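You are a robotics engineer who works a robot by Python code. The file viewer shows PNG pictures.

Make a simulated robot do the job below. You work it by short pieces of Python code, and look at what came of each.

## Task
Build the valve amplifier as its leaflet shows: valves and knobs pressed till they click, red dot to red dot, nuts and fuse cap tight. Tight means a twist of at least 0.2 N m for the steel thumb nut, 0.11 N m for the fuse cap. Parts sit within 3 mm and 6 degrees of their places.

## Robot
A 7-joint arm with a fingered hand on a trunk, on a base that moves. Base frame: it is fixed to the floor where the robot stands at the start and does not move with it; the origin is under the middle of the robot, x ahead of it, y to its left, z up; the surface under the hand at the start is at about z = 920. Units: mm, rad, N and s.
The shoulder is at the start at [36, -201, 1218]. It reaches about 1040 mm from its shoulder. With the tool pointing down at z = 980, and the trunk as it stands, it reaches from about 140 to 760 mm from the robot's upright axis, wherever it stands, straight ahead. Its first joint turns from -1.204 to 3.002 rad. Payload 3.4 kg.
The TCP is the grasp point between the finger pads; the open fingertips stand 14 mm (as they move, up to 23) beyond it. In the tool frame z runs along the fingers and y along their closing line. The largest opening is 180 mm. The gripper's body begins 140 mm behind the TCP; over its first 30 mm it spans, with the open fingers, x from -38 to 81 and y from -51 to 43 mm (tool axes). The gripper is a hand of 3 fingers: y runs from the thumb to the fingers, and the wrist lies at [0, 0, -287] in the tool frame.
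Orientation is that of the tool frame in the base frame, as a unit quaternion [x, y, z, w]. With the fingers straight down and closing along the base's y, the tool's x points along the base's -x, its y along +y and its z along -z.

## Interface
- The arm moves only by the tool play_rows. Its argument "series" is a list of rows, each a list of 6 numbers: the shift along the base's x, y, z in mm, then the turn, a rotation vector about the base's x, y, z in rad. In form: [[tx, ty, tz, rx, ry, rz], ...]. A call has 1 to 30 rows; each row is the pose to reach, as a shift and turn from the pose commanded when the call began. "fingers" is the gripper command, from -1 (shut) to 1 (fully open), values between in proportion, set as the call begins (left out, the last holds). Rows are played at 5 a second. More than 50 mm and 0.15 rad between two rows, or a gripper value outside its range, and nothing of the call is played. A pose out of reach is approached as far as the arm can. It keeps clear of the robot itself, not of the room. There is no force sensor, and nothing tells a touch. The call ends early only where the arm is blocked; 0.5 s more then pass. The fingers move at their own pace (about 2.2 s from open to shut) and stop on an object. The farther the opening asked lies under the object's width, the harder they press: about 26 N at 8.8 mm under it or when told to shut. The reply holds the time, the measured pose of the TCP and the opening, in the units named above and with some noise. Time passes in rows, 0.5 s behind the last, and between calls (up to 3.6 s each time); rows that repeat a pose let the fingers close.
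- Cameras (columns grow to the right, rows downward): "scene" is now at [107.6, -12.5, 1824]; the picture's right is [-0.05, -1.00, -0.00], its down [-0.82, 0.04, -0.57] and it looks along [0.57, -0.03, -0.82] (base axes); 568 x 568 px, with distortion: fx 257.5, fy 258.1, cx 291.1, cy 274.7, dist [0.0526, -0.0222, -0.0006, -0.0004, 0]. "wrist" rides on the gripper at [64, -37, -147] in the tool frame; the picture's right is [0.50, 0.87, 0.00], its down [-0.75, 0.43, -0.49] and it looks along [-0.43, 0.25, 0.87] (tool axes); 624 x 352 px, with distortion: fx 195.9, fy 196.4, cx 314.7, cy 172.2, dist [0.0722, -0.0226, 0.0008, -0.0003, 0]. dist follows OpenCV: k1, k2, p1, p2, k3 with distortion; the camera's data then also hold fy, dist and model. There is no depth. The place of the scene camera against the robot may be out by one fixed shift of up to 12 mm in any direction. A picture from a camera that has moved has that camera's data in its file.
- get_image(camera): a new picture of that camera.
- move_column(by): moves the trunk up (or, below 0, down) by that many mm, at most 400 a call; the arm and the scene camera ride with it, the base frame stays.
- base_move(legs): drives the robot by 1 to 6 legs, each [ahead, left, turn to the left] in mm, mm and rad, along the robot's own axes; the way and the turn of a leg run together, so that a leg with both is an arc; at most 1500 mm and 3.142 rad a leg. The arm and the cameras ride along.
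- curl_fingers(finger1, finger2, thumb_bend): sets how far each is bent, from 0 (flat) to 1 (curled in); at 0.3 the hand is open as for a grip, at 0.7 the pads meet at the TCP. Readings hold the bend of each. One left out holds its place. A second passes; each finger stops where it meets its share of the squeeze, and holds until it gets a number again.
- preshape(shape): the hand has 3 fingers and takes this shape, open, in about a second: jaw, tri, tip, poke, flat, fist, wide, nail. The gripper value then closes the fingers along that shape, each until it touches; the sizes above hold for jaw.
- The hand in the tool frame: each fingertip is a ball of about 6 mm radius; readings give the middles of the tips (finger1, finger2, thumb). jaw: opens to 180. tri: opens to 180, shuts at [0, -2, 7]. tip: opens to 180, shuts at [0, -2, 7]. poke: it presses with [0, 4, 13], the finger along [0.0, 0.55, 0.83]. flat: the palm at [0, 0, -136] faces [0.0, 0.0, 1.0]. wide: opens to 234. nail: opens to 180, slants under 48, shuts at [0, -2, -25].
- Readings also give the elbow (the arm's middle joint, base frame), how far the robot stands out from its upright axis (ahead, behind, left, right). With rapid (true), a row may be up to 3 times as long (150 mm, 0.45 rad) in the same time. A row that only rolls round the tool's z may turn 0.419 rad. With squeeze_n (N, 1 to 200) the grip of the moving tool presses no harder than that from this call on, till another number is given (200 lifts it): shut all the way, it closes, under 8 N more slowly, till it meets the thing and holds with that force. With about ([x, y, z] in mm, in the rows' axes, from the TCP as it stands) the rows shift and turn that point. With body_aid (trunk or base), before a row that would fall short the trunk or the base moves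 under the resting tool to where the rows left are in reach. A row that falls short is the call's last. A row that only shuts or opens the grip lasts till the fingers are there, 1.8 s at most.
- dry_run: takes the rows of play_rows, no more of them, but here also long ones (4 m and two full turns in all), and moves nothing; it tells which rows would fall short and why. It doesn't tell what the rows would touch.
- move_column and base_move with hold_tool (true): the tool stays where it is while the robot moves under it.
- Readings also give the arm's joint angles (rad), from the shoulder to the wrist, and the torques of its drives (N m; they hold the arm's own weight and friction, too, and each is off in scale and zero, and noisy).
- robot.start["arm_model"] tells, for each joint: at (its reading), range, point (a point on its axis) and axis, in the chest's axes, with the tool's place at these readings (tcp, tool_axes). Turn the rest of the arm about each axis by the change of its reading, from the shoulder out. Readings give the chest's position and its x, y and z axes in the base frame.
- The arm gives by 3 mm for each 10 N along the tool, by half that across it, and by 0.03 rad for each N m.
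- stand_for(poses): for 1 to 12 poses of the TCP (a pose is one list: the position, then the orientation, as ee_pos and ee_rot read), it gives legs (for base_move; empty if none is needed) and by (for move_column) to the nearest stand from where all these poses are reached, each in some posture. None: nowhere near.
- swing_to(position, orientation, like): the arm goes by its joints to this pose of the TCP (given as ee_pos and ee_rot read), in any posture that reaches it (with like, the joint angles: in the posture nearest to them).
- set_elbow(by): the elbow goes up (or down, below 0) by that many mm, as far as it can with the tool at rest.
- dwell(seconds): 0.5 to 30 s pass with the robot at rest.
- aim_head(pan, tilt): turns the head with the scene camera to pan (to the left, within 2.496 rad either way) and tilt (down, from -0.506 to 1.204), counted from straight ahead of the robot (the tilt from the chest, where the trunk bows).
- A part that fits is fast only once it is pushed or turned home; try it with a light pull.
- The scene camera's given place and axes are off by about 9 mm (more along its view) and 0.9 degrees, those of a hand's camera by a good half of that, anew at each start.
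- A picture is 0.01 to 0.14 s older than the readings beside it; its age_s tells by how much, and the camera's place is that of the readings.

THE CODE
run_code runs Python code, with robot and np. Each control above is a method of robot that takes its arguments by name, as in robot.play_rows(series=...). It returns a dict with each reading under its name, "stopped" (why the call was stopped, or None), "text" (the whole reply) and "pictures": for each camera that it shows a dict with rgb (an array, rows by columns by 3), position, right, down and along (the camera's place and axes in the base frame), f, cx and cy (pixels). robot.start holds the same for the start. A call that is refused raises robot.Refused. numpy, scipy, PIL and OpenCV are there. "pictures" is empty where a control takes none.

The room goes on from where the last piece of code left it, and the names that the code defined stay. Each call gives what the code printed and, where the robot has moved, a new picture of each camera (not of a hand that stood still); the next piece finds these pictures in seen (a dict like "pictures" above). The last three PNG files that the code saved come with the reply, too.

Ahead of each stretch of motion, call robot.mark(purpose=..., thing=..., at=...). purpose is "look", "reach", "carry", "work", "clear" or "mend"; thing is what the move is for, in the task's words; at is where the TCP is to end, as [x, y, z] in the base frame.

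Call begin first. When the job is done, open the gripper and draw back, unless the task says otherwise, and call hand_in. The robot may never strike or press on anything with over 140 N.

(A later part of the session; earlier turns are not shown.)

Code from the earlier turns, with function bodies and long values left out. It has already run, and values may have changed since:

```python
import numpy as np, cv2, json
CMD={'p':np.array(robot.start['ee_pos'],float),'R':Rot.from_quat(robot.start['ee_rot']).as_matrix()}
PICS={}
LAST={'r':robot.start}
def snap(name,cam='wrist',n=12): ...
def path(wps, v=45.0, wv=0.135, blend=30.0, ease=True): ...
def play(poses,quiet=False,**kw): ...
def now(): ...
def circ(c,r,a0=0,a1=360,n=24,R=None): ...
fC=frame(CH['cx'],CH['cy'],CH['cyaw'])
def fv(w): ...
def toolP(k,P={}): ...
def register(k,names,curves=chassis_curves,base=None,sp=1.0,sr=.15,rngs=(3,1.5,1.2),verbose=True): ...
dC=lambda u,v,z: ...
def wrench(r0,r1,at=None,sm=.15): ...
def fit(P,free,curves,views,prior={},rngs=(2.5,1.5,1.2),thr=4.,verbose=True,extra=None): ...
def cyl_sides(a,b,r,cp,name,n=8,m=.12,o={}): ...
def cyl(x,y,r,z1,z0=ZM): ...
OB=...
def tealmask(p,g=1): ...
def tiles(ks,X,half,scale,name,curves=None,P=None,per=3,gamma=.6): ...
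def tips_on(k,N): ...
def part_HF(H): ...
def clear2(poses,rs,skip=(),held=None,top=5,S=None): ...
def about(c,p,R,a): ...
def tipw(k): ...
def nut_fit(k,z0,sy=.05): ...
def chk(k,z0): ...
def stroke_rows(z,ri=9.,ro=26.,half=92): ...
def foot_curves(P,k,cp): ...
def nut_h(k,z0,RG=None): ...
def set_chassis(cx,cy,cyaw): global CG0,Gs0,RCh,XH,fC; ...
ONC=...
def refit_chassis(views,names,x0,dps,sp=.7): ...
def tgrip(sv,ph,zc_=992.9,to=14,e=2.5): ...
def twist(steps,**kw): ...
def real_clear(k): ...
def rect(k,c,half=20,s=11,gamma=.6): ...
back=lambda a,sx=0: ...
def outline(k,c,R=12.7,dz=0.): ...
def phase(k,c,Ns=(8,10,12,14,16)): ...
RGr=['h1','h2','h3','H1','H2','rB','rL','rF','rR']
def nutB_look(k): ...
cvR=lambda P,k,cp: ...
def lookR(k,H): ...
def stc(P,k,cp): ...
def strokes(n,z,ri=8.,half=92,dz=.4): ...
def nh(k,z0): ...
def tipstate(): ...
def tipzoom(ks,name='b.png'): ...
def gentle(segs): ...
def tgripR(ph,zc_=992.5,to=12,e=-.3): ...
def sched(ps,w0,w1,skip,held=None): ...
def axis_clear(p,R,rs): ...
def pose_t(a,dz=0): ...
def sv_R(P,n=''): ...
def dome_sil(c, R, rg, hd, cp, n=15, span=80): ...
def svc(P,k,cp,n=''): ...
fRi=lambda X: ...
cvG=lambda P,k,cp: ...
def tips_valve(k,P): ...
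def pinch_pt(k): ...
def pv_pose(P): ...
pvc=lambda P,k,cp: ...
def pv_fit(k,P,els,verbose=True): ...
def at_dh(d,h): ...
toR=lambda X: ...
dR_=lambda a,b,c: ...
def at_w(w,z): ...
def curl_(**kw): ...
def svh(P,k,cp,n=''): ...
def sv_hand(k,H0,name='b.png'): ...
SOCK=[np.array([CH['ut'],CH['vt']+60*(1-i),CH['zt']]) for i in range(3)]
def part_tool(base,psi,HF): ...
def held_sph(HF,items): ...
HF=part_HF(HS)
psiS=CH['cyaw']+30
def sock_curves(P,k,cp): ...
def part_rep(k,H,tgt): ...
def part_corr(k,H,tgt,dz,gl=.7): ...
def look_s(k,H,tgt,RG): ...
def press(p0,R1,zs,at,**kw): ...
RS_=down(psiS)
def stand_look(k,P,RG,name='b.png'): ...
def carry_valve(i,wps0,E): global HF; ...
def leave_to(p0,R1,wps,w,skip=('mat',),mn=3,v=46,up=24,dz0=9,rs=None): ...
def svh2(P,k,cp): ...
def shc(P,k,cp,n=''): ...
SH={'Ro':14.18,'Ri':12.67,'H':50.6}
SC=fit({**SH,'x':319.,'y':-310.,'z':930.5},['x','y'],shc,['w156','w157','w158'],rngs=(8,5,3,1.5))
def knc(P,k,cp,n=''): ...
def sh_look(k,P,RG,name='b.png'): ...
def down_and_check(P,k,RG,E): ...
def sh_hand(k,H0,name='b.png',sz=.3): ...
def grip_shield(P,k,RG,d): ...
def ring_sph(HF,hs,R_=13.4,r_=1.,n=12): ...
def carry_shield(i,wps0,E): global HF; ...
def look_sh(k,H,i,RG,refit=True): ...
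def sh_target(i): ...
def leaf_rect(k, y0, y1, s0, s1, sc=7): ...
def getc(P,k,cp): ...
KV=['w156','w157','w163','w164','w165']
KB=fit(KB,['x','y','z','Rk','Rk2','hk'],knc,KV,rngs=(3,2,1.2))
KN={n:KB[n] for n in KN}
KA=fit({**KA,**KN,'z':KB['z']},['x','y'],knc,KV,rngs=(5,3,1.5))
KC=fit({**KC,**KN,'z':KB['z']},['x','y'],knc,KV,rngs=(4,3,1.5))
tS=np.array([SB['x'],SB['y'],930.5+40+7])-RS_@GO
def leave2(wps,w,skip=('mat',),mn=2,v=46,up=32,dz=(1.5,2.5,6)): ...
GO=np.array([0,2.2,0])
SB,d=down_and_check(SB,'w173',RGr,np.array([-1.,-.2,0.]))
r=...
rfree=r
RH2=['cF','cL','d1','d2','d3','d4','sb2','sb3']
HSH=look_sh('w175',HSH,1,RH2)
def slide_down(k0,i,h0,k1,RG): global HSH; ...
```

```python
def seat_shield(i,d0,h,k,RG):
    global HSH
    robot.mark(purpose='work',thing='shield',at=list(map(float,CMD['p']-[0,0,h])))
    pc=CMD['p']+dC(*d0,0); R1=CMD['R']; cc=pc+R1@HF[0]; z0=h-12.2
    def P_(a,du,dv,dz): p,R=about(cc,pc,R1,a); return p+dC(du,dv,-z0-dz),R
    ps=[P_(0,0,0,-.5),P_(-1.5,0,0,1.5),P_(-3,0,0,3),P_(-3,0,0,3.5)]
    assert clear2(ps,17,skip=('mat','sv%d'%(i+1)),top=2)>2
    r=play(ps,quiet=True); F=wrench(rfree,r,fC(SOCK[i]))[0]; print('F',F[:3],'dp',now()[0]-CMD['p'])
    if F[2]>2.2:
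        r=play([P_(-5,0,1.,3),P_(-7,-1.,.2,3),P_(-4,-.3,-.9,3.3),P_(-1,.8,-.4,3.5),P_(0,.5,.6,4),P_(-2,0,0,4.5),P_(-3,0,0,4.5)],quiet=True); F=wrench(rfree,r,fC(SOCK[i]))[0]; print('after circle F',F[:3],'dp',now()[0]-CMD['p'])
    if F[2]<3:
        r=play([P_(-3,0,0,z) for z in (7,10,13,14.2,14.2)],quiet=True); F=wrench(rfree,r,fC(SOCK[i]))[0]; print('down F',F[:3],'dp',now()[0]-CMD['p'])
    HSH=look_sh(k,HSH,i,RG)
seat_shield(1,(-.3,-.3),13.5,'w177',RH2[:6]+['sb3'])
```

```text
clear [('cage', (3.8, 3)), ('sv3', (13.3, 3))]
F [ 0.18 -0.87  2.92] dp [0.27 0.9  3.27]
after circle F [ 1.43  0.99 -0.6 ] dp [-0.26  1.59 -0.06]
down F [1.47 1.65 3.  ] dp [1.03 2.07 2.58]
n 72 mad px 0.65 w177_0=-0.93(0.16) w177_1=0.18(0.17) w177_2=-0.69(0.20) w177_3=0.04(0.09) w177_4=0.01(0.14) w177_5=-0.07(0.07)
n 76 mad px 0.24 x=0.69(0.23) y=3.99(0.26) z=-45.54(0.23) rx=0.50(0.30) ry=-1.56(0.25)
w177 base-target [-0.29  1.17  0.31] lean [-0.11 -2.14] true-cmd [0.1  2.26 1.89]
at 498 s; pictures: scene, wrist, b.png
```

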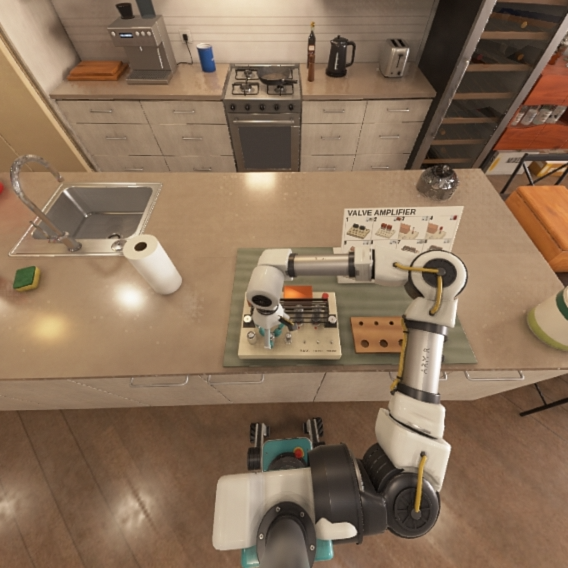

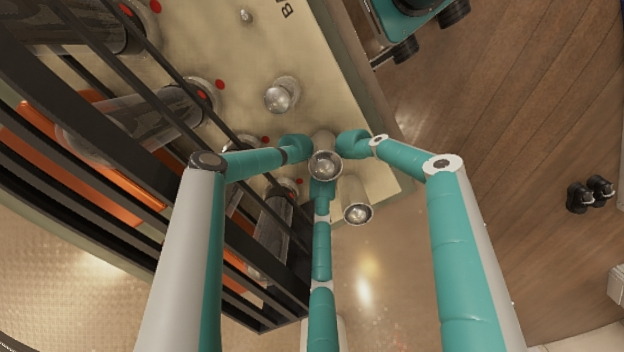

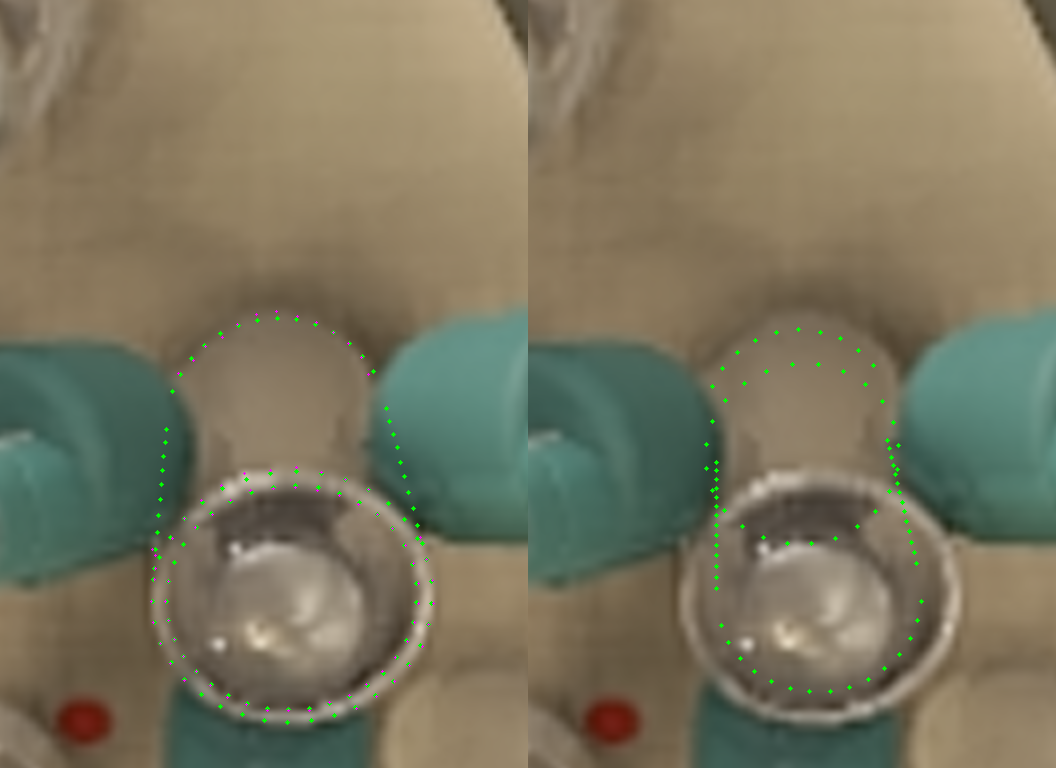

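```python
ONC['sh2']=(SOCK[1][0],SOCK[1][1],14.3,1031); OB['sh2']=cyl(*fC(SOCK[1])[:2],14.3,1031)
tS=np.array([SC['x'],SC['y'],930.5+40+7])-RS_@GO
robot.mark(purpose='reach',thing='shield',at=list(map(float,tS)))
r=leave2([(fC([-90,10,1066]),RS_),(fC([-100,-185,1055]),RS_),(tS+[4,45,50],RS_),(tS+[0,-1,22],RS_)],40,skip=('mat','sh2'))
SC=sh_look('w178',SC,RGr+['cR','cF'])
```

```text
13
clear [('cage', (3.2, 0)), ('sv2', (4.6, 0)), ('sv3', (8.4, 1)), ('shieldC', (9.0, 12)), ('sh1', (22.0, 0))]
t 502.3 stop None tcp [ 318.37 -314.93  999.91] dp [-0.26 -1.53  0.41] drot [ 0.07 -0.05 -0.09] w 39.4 bend [0.61, 0.61, 0.61]
   tips [[23.2, 12.5, 7.7], [-22.4, 13.0, 8.2], [0.5, -26.0, 6.9]] q [2.316, 1.738, -2.012, 2.04, -1.559, 1.84, 1.449] tau [7.18, -12.43, 9.83, -0.14, 0.87, -0.06, -0.1] roll [1.571, -4.363]
n 153 mad px 0.28 w178_0=-2.39(0.20) w178_1=0.65(0.15) w178_2=-0.12(0.26) w178_3=-0.23(0.07) w178_4=0.02(0.08) w178_5=-0.39(0.05)
n 103 mad px 0.35 x=317.65(0.05) y=-309.66(0.05)
tips in valve frame (x,y,axial) [[-28.0, -3.4, 61.6], [12.9, 16.8, 61.0], [9.1, -28.3, 62.5]] r [28.19 21.17 29.73] z [992.08 991.55 992.97]
part-tcp [1.67 4.62] want [-0.97  1.98] true-cmd [-2.64 -0.88  0.3 ]
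at 502 s; pictures: scene, wrist, b.png
```

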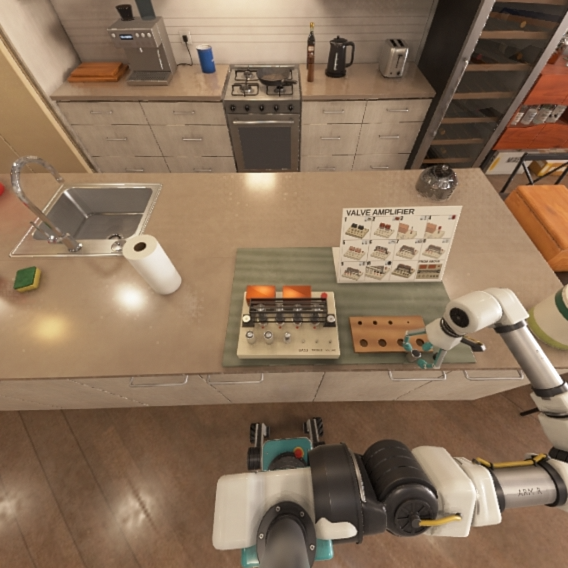

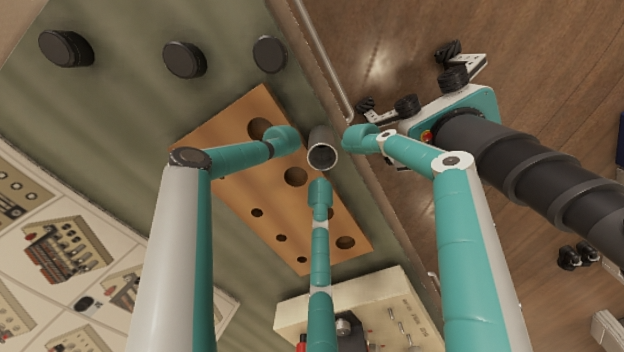

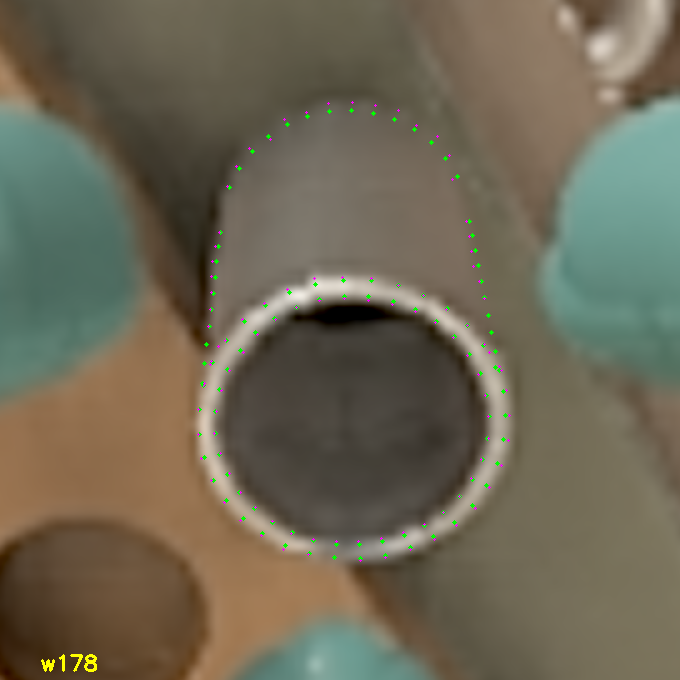

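```python
RGC=RGr+['cR','cF']
SC,d=down_and_check(SC,'w179',RGC,np.array([-1.5,.3,0.])); print(d)
```

```text
t 503.5 stop None tcp [ 321.65 -311.42  977.98] dp [1.53 0.52 0.48] drot [ 0.16 -0.02 -0.24] w 39.4 bend [0.61, 0.61, 0.61]
   tips [[23.2, 12.5, 7.7], [-22.4, 13.0, 8.2], [0.5, -26.0, 6.9]] q [2.278, 1.744, -2.039, 2.053, -1.583, 1.782, 1.452] tau [6.91, -12.66, 9.03, -0.05, 0.69, -0.23, -0.1] roll [1.571, -4.363]
n 151 mad px 0.28 w179_0=-4.07(0.18) w179_1=0.05(0.15) w179_2=0.23(0.23) w179_3=-0.21(0.06) w179_4=0.05(0.07) w179_5=-0.11(0.06)
n 104 mad px 0.32 x=317.94(0.05) y=-309.84(0.05)
tips in valve frame (x,y,axial) [[-26.7, -0.3, 40.0], [14.2, 19.9, 39.5], [10.5, -25.2, 40.8]] r [26.69 24.43 27.27] z [970.52 969.98 971.33]
part-tcp [0.36 1.53] want [-0.97  1.98] true-cmd [-2.53  0.57  0.71]
[ 1.33 -0.45]
at 503 s; pictures: scene, wrist, b.png
```

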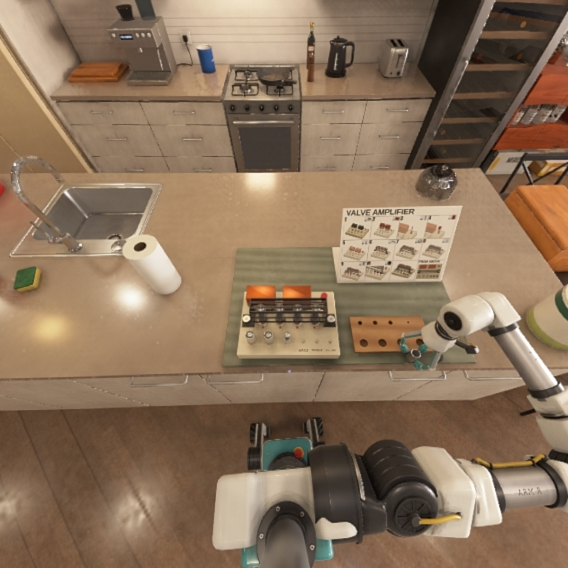

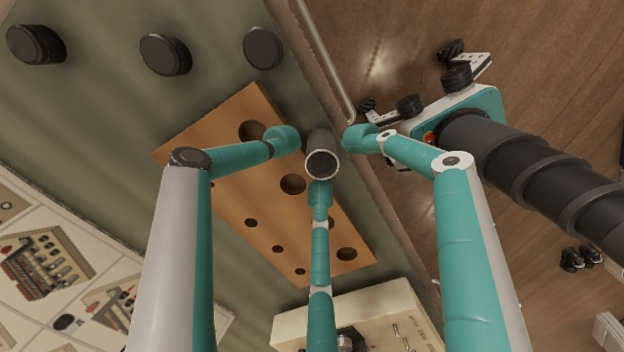

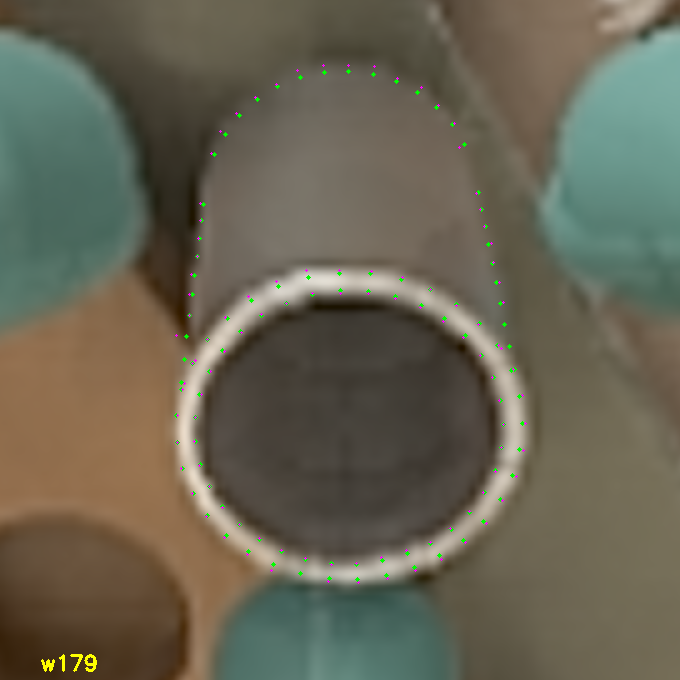

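```python
HSH=grip_shield(SC,'w180',RGC,d)
assert abs(HSH['rx'])<6 and abs(HSH['ry'])<6 and 21<LAST['r']['width']<28
OB.pop('shieldC',None)
r=carry_shield(2,lambda RH:[(CMD['p']+[0,2,40],CMD['R']),(fC([-100,-290,1075]),RH),(fC([-90,-150,1100]),RH)],np.array([1.,1.5,1.])); rfree=r
RH3=['cF','cL','d2','d3','d4','sb3']
HSH=look_sh('w181',HSH,2,RH3)
```

```text
t 505.5 stop None tcp [ 319.9  -312.54  979.47] dp [-1.14 -0.29  1.97] drot [ 0.28  0.04 -0.16] w 24.4 bend [0.65, 0.65, 0.64]
   tips [[15.8, 9.1, 6.9], [-15.0, 7.9, 7.2], [0.1, -16.5, 5.4]] q [2.276, 1.742, -2.037, 2.049, -1.583, 1.782, 1.452] tau [7.12, -11.58, 9.82, 0.51, 0.83, -0.16, -0.04] roll [1.571, -4.363]
n 143 mad px 0.20 w180_0=-0.94(0.17) w180_1=0.57(0.14) w180_2=-1.19(0.21) w180_3=-0.30(0.06) w180_4=-0.03(0.07) w180_5=-0.06(0.06)
n 81 mad px 0.29 x=-0.66(0.22) y=-0.05(0.25) z=-46.98(0.23) rx=-2.02(0.29) ry=0.81(0.23)
15
clear [('rack', (0.5, 0)), ('sv3', (3.6, 12)), ('cage', (17.3, 12)), ('sh2', (34.3, 12)), ('sv2', (36.7, 12))]
Traceback (most recent call last):
  File "code310", line 4, in <module>
    r=carry_shield(2,lambda RH:[(CMD['p']+[0,2,40],CMD['R']),(fC([-100,-290,1075]),RH),(fC([-90,-150,1100]),RH)],np.array([1.,1.5,1.])); rfree=r
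  File "code295", line 9, in carry_shield
    m=clear2(ps[1:],17,skip=('mat',),held=ring_sph(HF,(1,15,30)),top=5); assert m>2.5
                                                                                ^^^^^
AssertionError
at 506 s; pictures: scene, wrist, c.png
```

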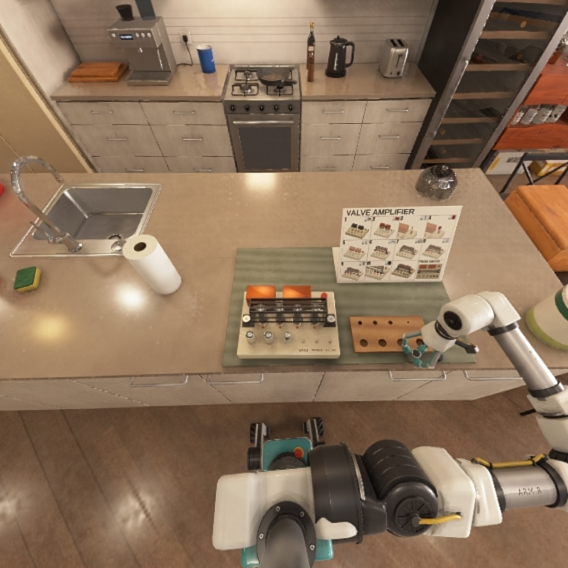

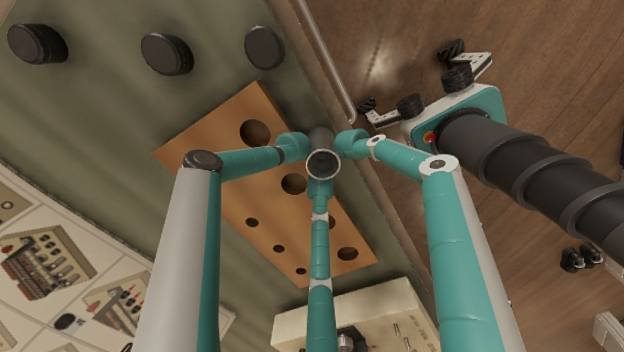

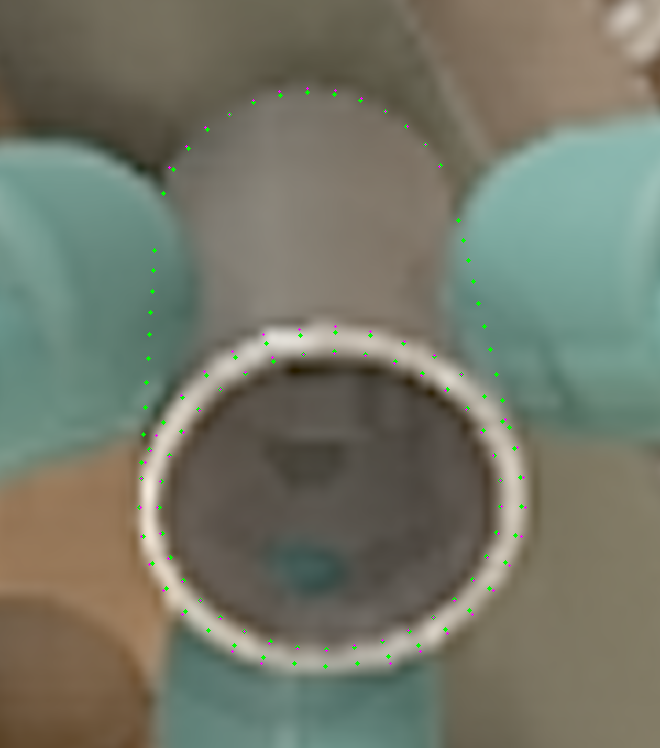

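```python
def carry_shield(i,wps0,E,pre=None):
    global HF
    HF=part_HF(HSH); pH,RH=part_tool(fC([SOCK[i][0]+.5,SOCK[i][1],1041]),psiS,HF)
    pre=pre or [(CMD['p']+[0,0,6],CMD['R'])]; keep=dict(CMD); CMD['p']=pre[-1][0]
    wps=wps0(RH)+[(fC([-84,SOCK[i][1]-35,1099]),RH),(pH-E+[0,0,5],RH)]
    ps=path(wps,v=45,blend=22)+[(pH-E+[0,0,2],RH),(pH-E,RH),(pH-E,RH)]; print(len(ps))
    m=clear2(ps,17,skip=('mat',),held=ring_sph(HF,(1,15,30)),top=5); CMD.update(keep); assert m>2.5
    robot.mark(purpose='carry',thing='shield',at=list(map(float,pH-[0,0,61])))
    return play(pre+ps)
p_=CMD['p'].copy()
r=carry_shield(2,lambda RH:[(p_+[-1,2,55],RS_),(fC([-100,-290,1078]),RH),(fC([-90,-150,1100]),RH)],np.array([1.,1.5,1.]),pre=[(p_+[-.5,0,6],RS_),(p_+[-1.5,0,22],RS_)]); rfree=r
RH3=['cF','cL','d2','d3','d4','sb3']
HSH=look_sh('w181',HSH,2,RH3)
```

```text
15
clear [('sv3', (3.6, 13)), ('rack', (13.1, 0)), ('cage', (17.3, 13)), ('sh2', (34.3, 13)), ('sv2', (36.7, 13))]
t 509.8 stop None tcp [ 389.46  104.44 1087.28] dp [0.04 1.98 0.32] drot [ 0.04 -0.01 -0.06] w 23.5 bend [0.65, 0.66, 0.65]
   tips [[15.8, 9.1, 6.9], [-13.4, 9.4, 7.0], [0.1, -16.5, 5.4]] q [2.201, 0.572, -1.874, 1.932, -1.094, 1.405, 2.37] tau [18.72, -1.53, 8.92, -3.03, 0.72, -0.28, -0.04] roll [1.047, -5.411]
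n 66 mad px 0.54 w181_0=0.92(0.28) w181_1=0.16(0.25) w181_2=-1.62(0.32) w181_3=0.29(0.11) w181_4=-0.02(0.14) w181_5=0.03(0.06)
n 78 mad px 0.28 x=-0.97(0.23) y=0.03(0.25) z=-46.46(0.23) rx=-1.23(0.28) ry=0.24(0.24)
w181 base-target [ 0.12  0.8  59.23] lean [-0.12 -1.31] true-cmd [ 0.96  2.14 -1.3 ]
at 510 s; pictures: scene, wrist, b.png
```

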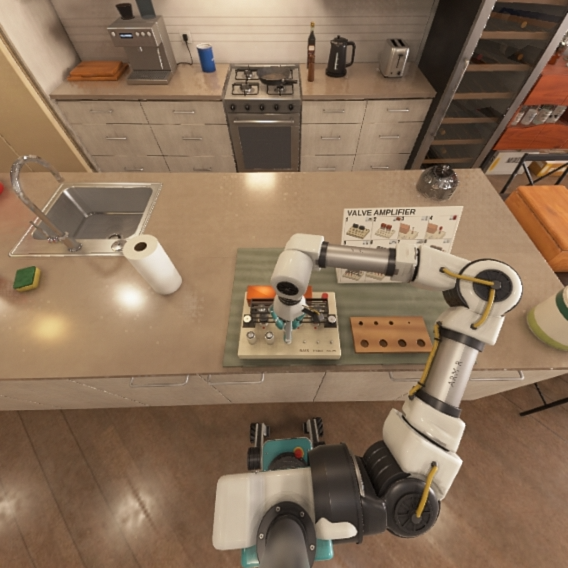

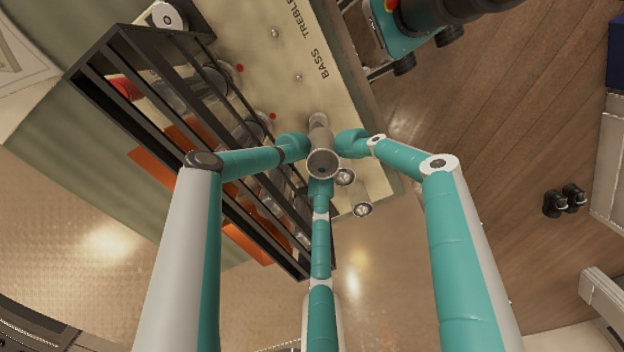

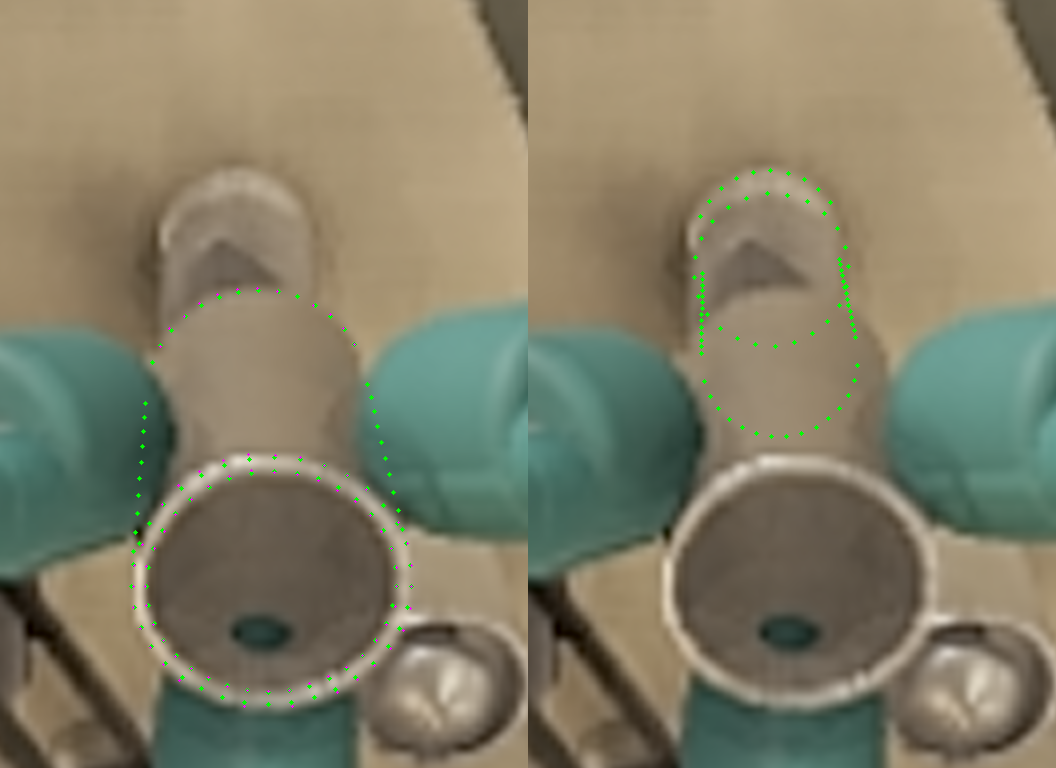

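```python
def sh_target(i): return np.array([SOCK[i][0]+.9,SOCK[i][1]-.1,980.])
slide_down('w181',2,59.2,'w182',RH3)
```

```text
w181 base-target [-0.78  0.9  59.23] lean [-0.12 -1.31] true-cmd [ 0.96  2.14 -1.3 ]
cmd -20.0 tcp [ 389.2   102.96 1067.36] dp [-1.03  0.82  0.42] F [ 0.17  0.11 -0.83] tips [[15.8, 9.1, 6.9], [-13.4, 9.4, 7.0], [0.1, -16.5, 5.4]]
cmd -43.9 tcp [ 389.14  104.22 1042.6 ] dp [-1.09  2.07 -0.44] F [ 0.07  0.26 -1.29] tips [[15.8, 9.1, 6.9], [-13.4, 9.4, 7.0], [0.1, -16.5, 5.4]]
n 74 mad px 0.48 w182_0=2.38(0.17) w182_1=-0.85(0.16) w182_2=-0.49(0.22) w182_3=0.38(0.09) w182_4=-0.08(0.14) w182_5=0.12(0.05)
n 83 mad px 0.30 x=-1.24(0.25) y=-0.17(0.24) z=-45.99(0.23) rx=-1.23(0.28) ry=0.29(0.26)
w182 base-target [ 1.1  -1.18 16.13] lean [ 0.07 -0.66] true-cmd [ 1.29  1.23 -0.93]
at 513 s; pictures: scene, wrist, b.png
```

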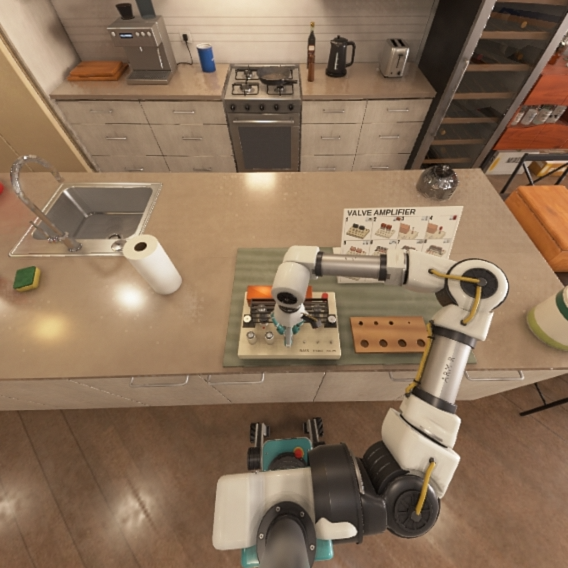

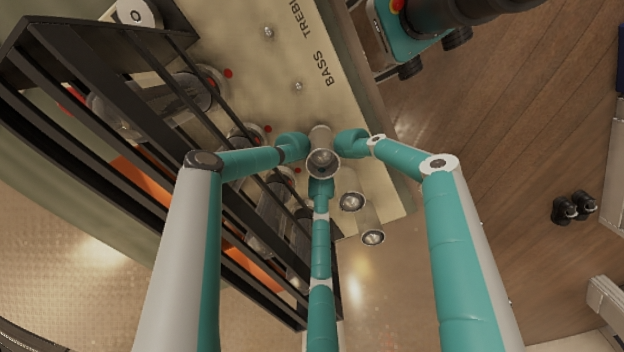

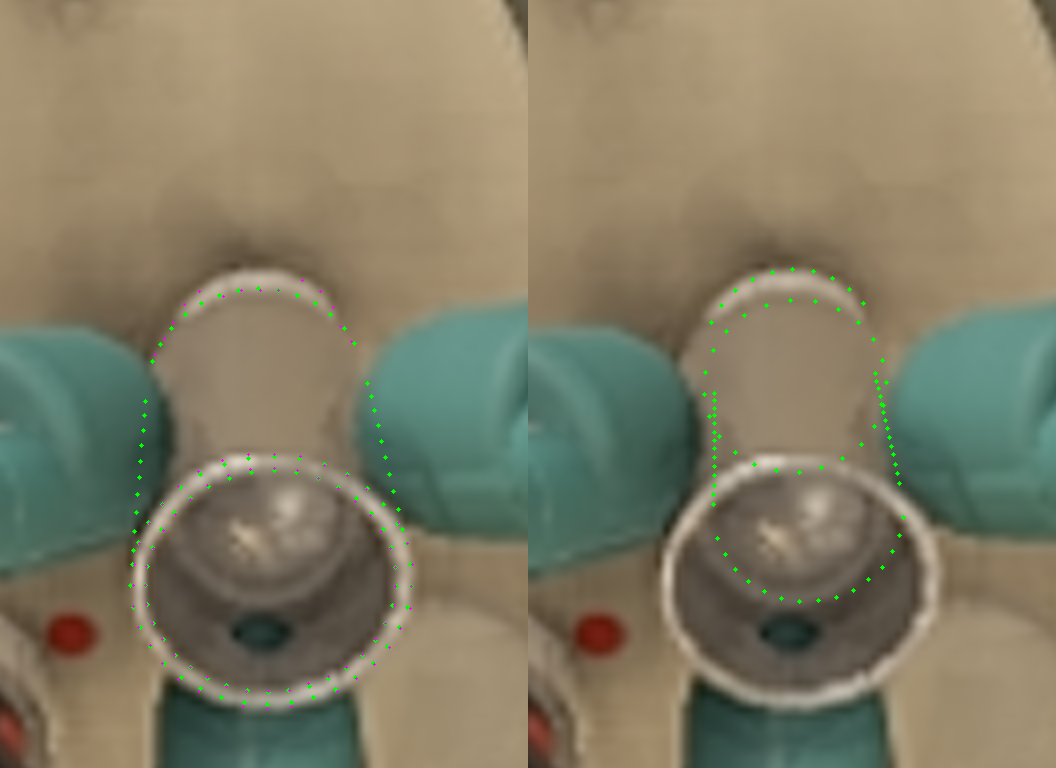

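```python
seat_shield(2,(0,.5),16.1,'w183',RH3[:5])
```

```text
clear [('cage', (5.7, 3)), ('sh2', (22.9, 3))]
F [ 0.25  0.48 -1.84] dp [-1.22  2.49 -0.41]
down F [ 0.11  0.38 -0.53] dp [0.28 1.54 1.75]
n 59 mad px 0.44 w183_0=1.18(0.14) w183_1=-0.10(0.14) w183_2=-1.73(0.21) w183_3=0.39(0.09) w183_4=0.05(0.14) w183_5=0.03(0.05)
n 75 mad px 0.25 x=-0.90(0.22) y=0.82(0.25) z=-45.69(0.23) rx=0.07(0.28) ry=0.19(0.24)
w183 base-target [ 1.32  0.55 -0.69] lean [ 0.27 -1.79] true-cmd [1.46 1.45 0.02]
at 516 s; pictures: scene, wrist, b.png
```

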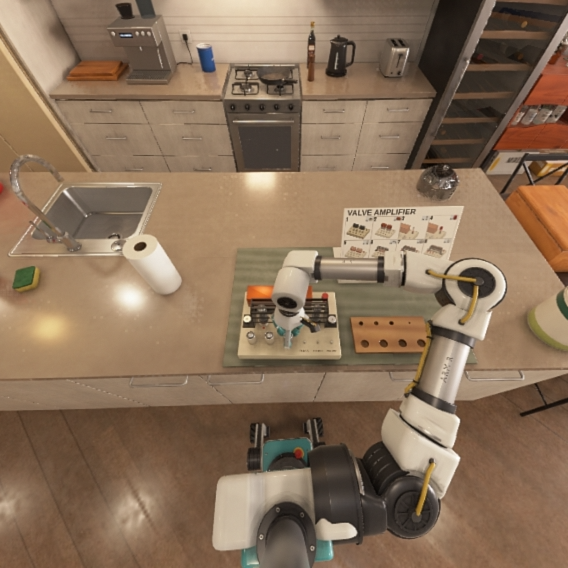

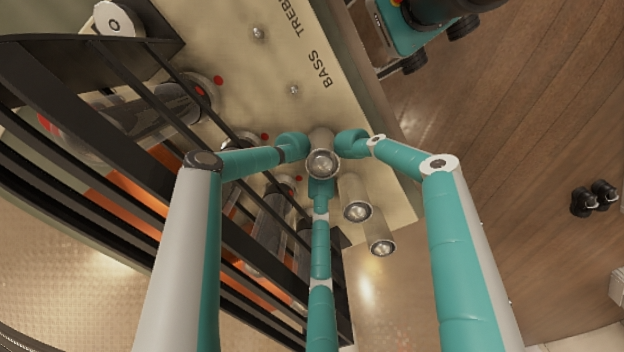

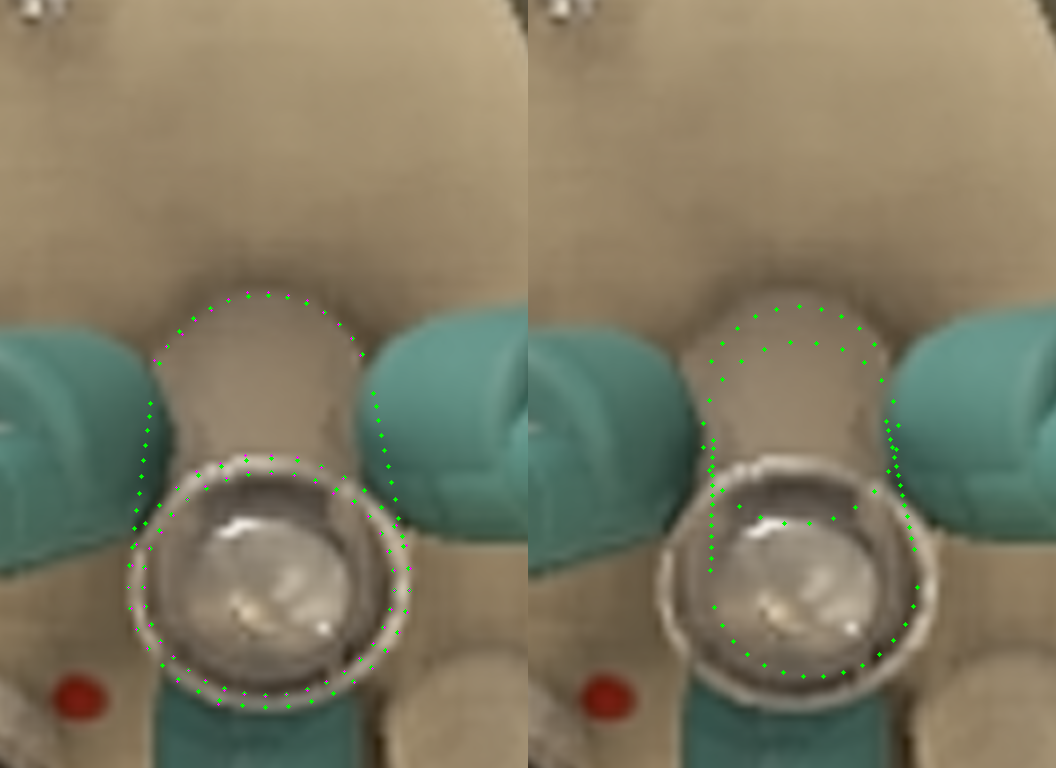

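```python
def shaftc(P,k,cp):
    d={}
    for i in range(3):
        if 'only' in P and i not in P['only']: continue
        b=fC([P['u%d'%i],P['v%d'%i],980]); v=cp-b; az=np.degrees(np.arctan2(v[1],v[0]))
        if np.hypot(*v[:2])>35:
            d.update(cyl_sides(b,b+[0,0,P['sh']-2.5],P['sr'],cp,'fs%d'%i,6,.1,{'thr':3})); d['fb%d'%i]=(circ(b,P['sr'],az-60,az+60,6),{'thr':3})
            d['ft%d'%i]=(dome_sil(b+[0,0,P['sh']-1.5],np.eye(3),P['sr'],1.5,cp,n=6,span=60),{'thr':2,'w':.5})
    return d
SF={'u0':-72,'v0':-48,'u1':-72,'v1':-93,'u2':-72,'v2':-138,'sh':14.,'sr':3.}
VS=['w110','w113','w117','w121','w126','w128','w131','w133','w135','w142','w159','w162','w181','w183']
SF=fit(SF,list(SF),shaftc,VS,rngs=(5,3,2,1.2))
tiles(['w110','w121','w131','w133','w162','w183'],fC([-72,-93,987])[None],66,4,'a.png',curves=shaftc,P=SF,gamma=.8)
```

```text
n 497 mad px 0.58 u0=-73.28(0.03) v0=-49.25(0.05) u1=-73.55(0.03) v1=-92.06(0.05) u2=-73.53(0.03) v2=-138.58(0.06) sh=13.02(0.11) sr=2.02(0.02)
at 516 s; pictures: a.png
```

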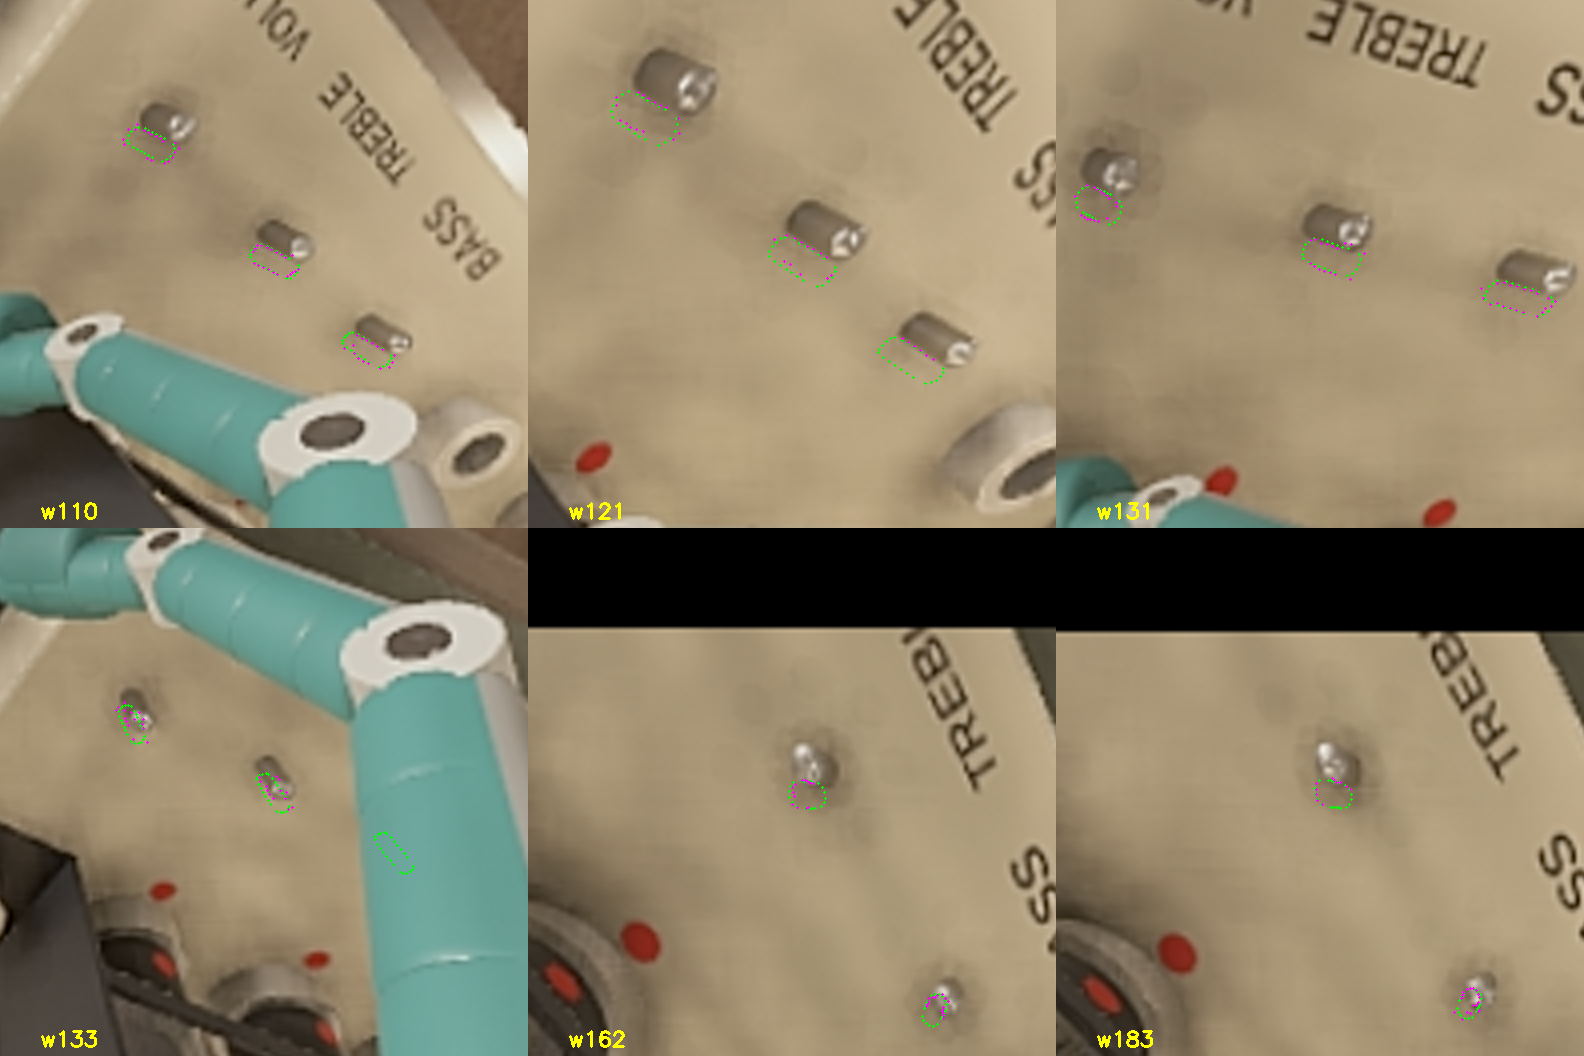

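```python
SF={'u0':-78,'v0':-50,'u1':-78,'v1':-94,'u2':-78,'v2':-139,'sh':14.,'sr':3.}
SF=fit(SF,list(SF),shaftc,VS,rngs=(3,2,1.5,1.2))
tiles(['w110','w121','w131','w133','w162','w183'],fC([-77,-93,987])[None],66,4,'a.png',curves=shaftc,P=SF,gamma=.8)
for vs in (['w110','w113','w117','w121','w126','w128','w131'],['w133','w135','w142'],['w159','w162','w181','w183']):
    q=fit(SF,['u0','v0','u1','v1','u2','v2'],shaftc,vs,{n:(SF[n],3) for n in ['u0','v0','u1','v1','u2','v2']},rngs=(2,1.2))
```

```text
n 685 mad px 0.40 u0=-78.14(0.02) v0=-49.24(0.06) u1=-78.19(0.02) v1=-93.87(0.04) u2=-78.47(0.02) v2=-138.73(0.04) sh=12.08(0.08) sr=2.86(0.01)
n 500 mad px 0.33 u0=-78.16(0.02) v0=-49.16(0.06) u1=-78.28(0.02) v1=-93.88(0.05) u2=-78.51(0.02) v2=-138.57(0.04)
n 95 mad px 0.26 u0=-77.73(1.96) v0=-48.34(1.30) u1=-77.79(0.11) v1=-95.20(0.17) u2=-78.69(0.07) v2=-139.58(0.08)
n 92 mad px 0.41 u0=-77.62(0.13) v0=-49.97(0.10) u1=-77.55(0.06) v1=-94.37(0.05) u2=-78.47(3.00) v2=-138.73(3.00)
at 516 s; pictures: a.png
```

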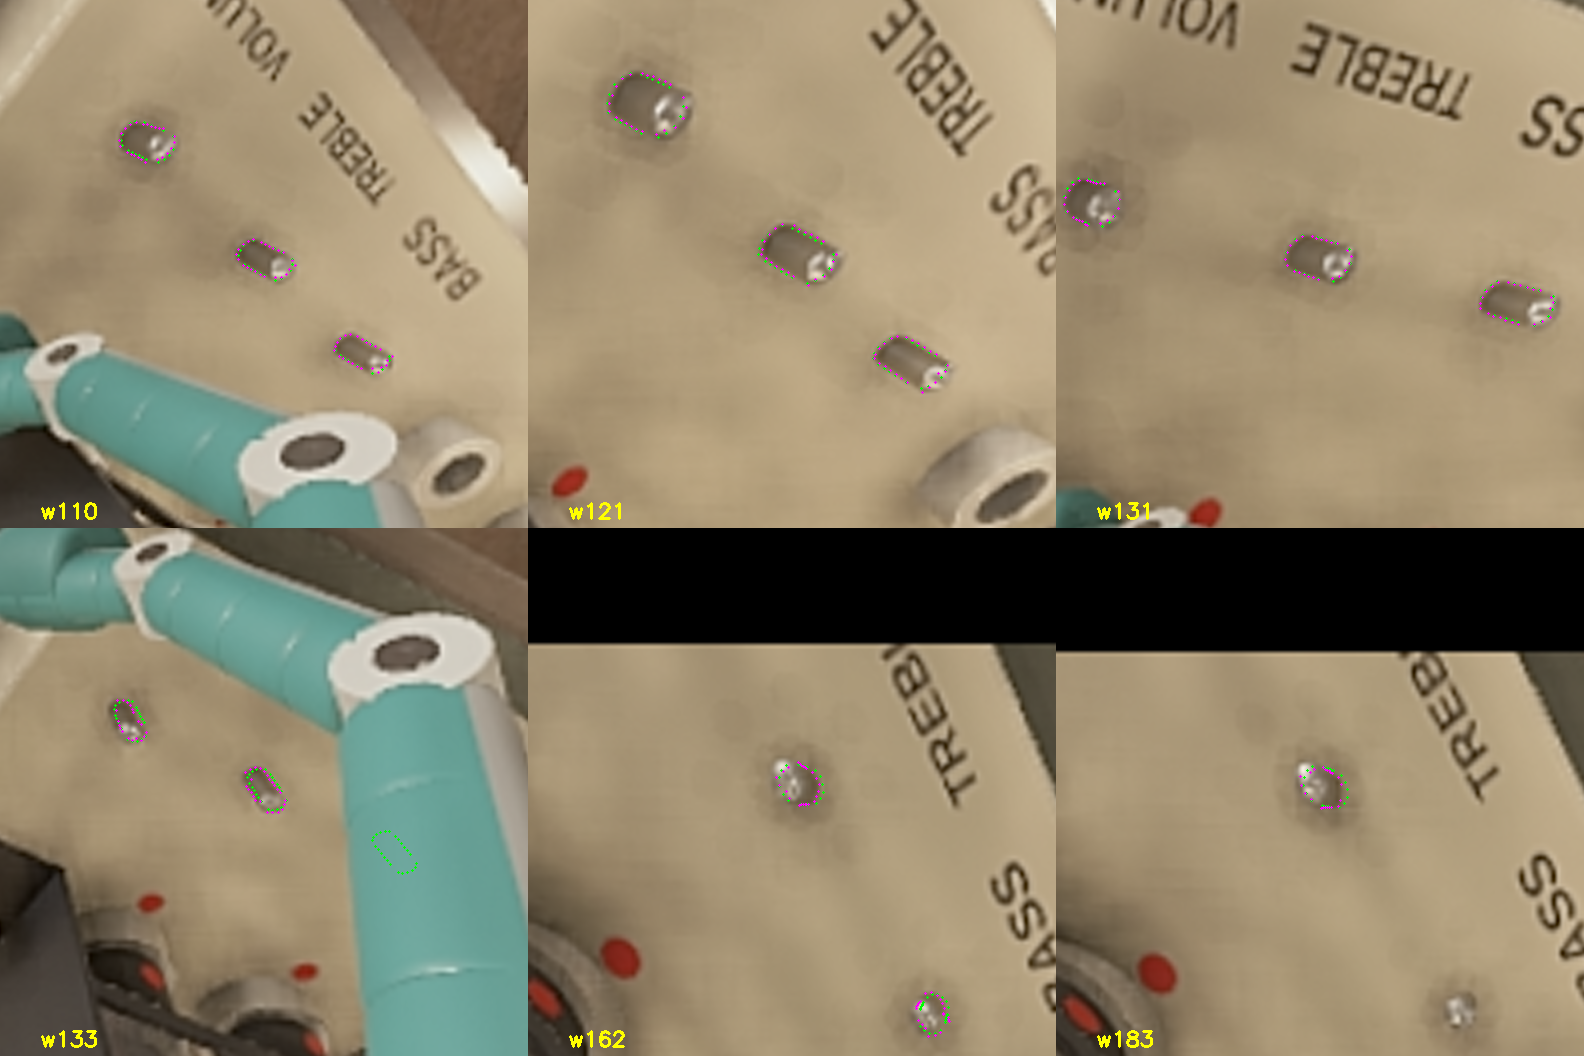

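```python
SHAFT=[np.array([-77.7,-49.8,980.]),np.array([-77.7,-94.5,980.]),np.array([-78.1,-139.3,980.])]
for i in range(3): SF['u%d'%i],SF['v%d'%i]=SHAFT[i][:2]; ONC['shaft%d'%i]=(*SHAFT[i][:2],3,994); OB['shaft%d'%i]=cyl(*fC(SHAFT[i])[:2],3,994)
SF['sh']=13.
ONC['sh3']=(SOCK[2][0],SOCK[2][1],14.3,1031); OB['sh3']=cyl(*fC(SOCK[2])[:2],14.3,1031)
def kn_tcp(K): return np.array([K['x'],K['y'],930.3+11.5+7])-RS_@GO
GO=np.array([0,1.6,0]); tK=kn_tcp(KA)
robot.mark(purpose='reach',thing='knob',at=list(map(float,tK)))
r=leave2([(fC([-88,-50,1062]),RS_),(fC([-88,-200,1045]),RS_),(tK+[-20,60,55],RS_),(tK+[0,-1,20],RS_)],40,skip=('mat','sh3'))
def knc(P,k,cp,n=''):
    R=sv_R(P,n); t=np.array([P[n+'x'],P[n+'y'],P[n+'z']]); v=R.T@(cp-t); az=np.degrees(np.arctan2(v[1],v[0])); ax=R[:,2]
    d={'far':(circ(t,P['Rk'],az+100,az+260,20,R),{'thr':2.5}),'bo':(circ(t-ax*P['hk'],P['Rk2'],az-70,az+70,18,R),{'thr':2.5})}
    if 'Rt' in P: d['cap']=(circ(t+ax*P['dt'],P['Rt'],0,345,24,R),{'thr':1.5,'w':.7})
    return {n+a:x for a,x in d.items()}
def kn_look(k,P,RG,name='b.png'):
    snap(k); PICS[k]['mask']=tealmask(PICS[k],1); register(k,RG,curves=cvG,sp=1.5,sr=.15,rngs=(3,2,1.2))
    P=fit({**P,**KN},['x','y'],knc,[k],rngs=(5,2,1.2)); Pt=toolP(k)[0]; tips_on(k,P); print('part-tcp',np.array([P['x'],P['y']])-Pt[:2],'want',(CMD['R']@GO)[:2],'true-cmd',Pt-CMD['p'])
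    tiles([k],np.array([[P['x'],P['y'],942]]),26,13,name,curves=knc,P=P,gamma=.5,per=1); return P
KA=kn_look('w184',KA,RGr)
```

```text
16
clear [('cage', (4.8, 0)), ('sv3', (5.6, 1)), ('knobA', (10.8, 15)), ('sh2', (20.0, 0)), ('sv2', (21.4, 0))]
t 520.8 stop None tcp [ 456.48 -503.29  969.12] dp [-1.18 -0.21  0.32] drot [-0.01 -0.18 -0.17] w 38.0 bend [0.61, 0.61, 0.62]
   tips [[22.4, 12.5, 7.4], [-22.9, 12.3, 7.3], [-0.2, -25.7, 7.8]] q [2.04, 1.44, -1.976, 1.213, -1.531, 1.595, 0.883] tau [13.06, -9.48, 10.32, 0.21, 0.71, -0.13, -0.05] roll [2.094, -3.84]
n 74 mad px 0.13 w184_0=-1.16(0.32) w184_1=-0.07(0.43) w184_2=-1.21(0.59) w184_3=-0.03(0.08) w184_4=-0.04(0.10) w184_5=0.05(0.06)
n 37 mad px 0.16 x=457.05(0.08) y=-500.65(0.07)
tips radius [27.35 22.79 27.52] below top [-12.24 -12.48 -12.  ]
part-tcp [1.73 2.72] want [-0.7   1.44] true-cmd [-2.34 -0.28 -0.89]
at 521 s; pictures: scene, wrist, b.png
```

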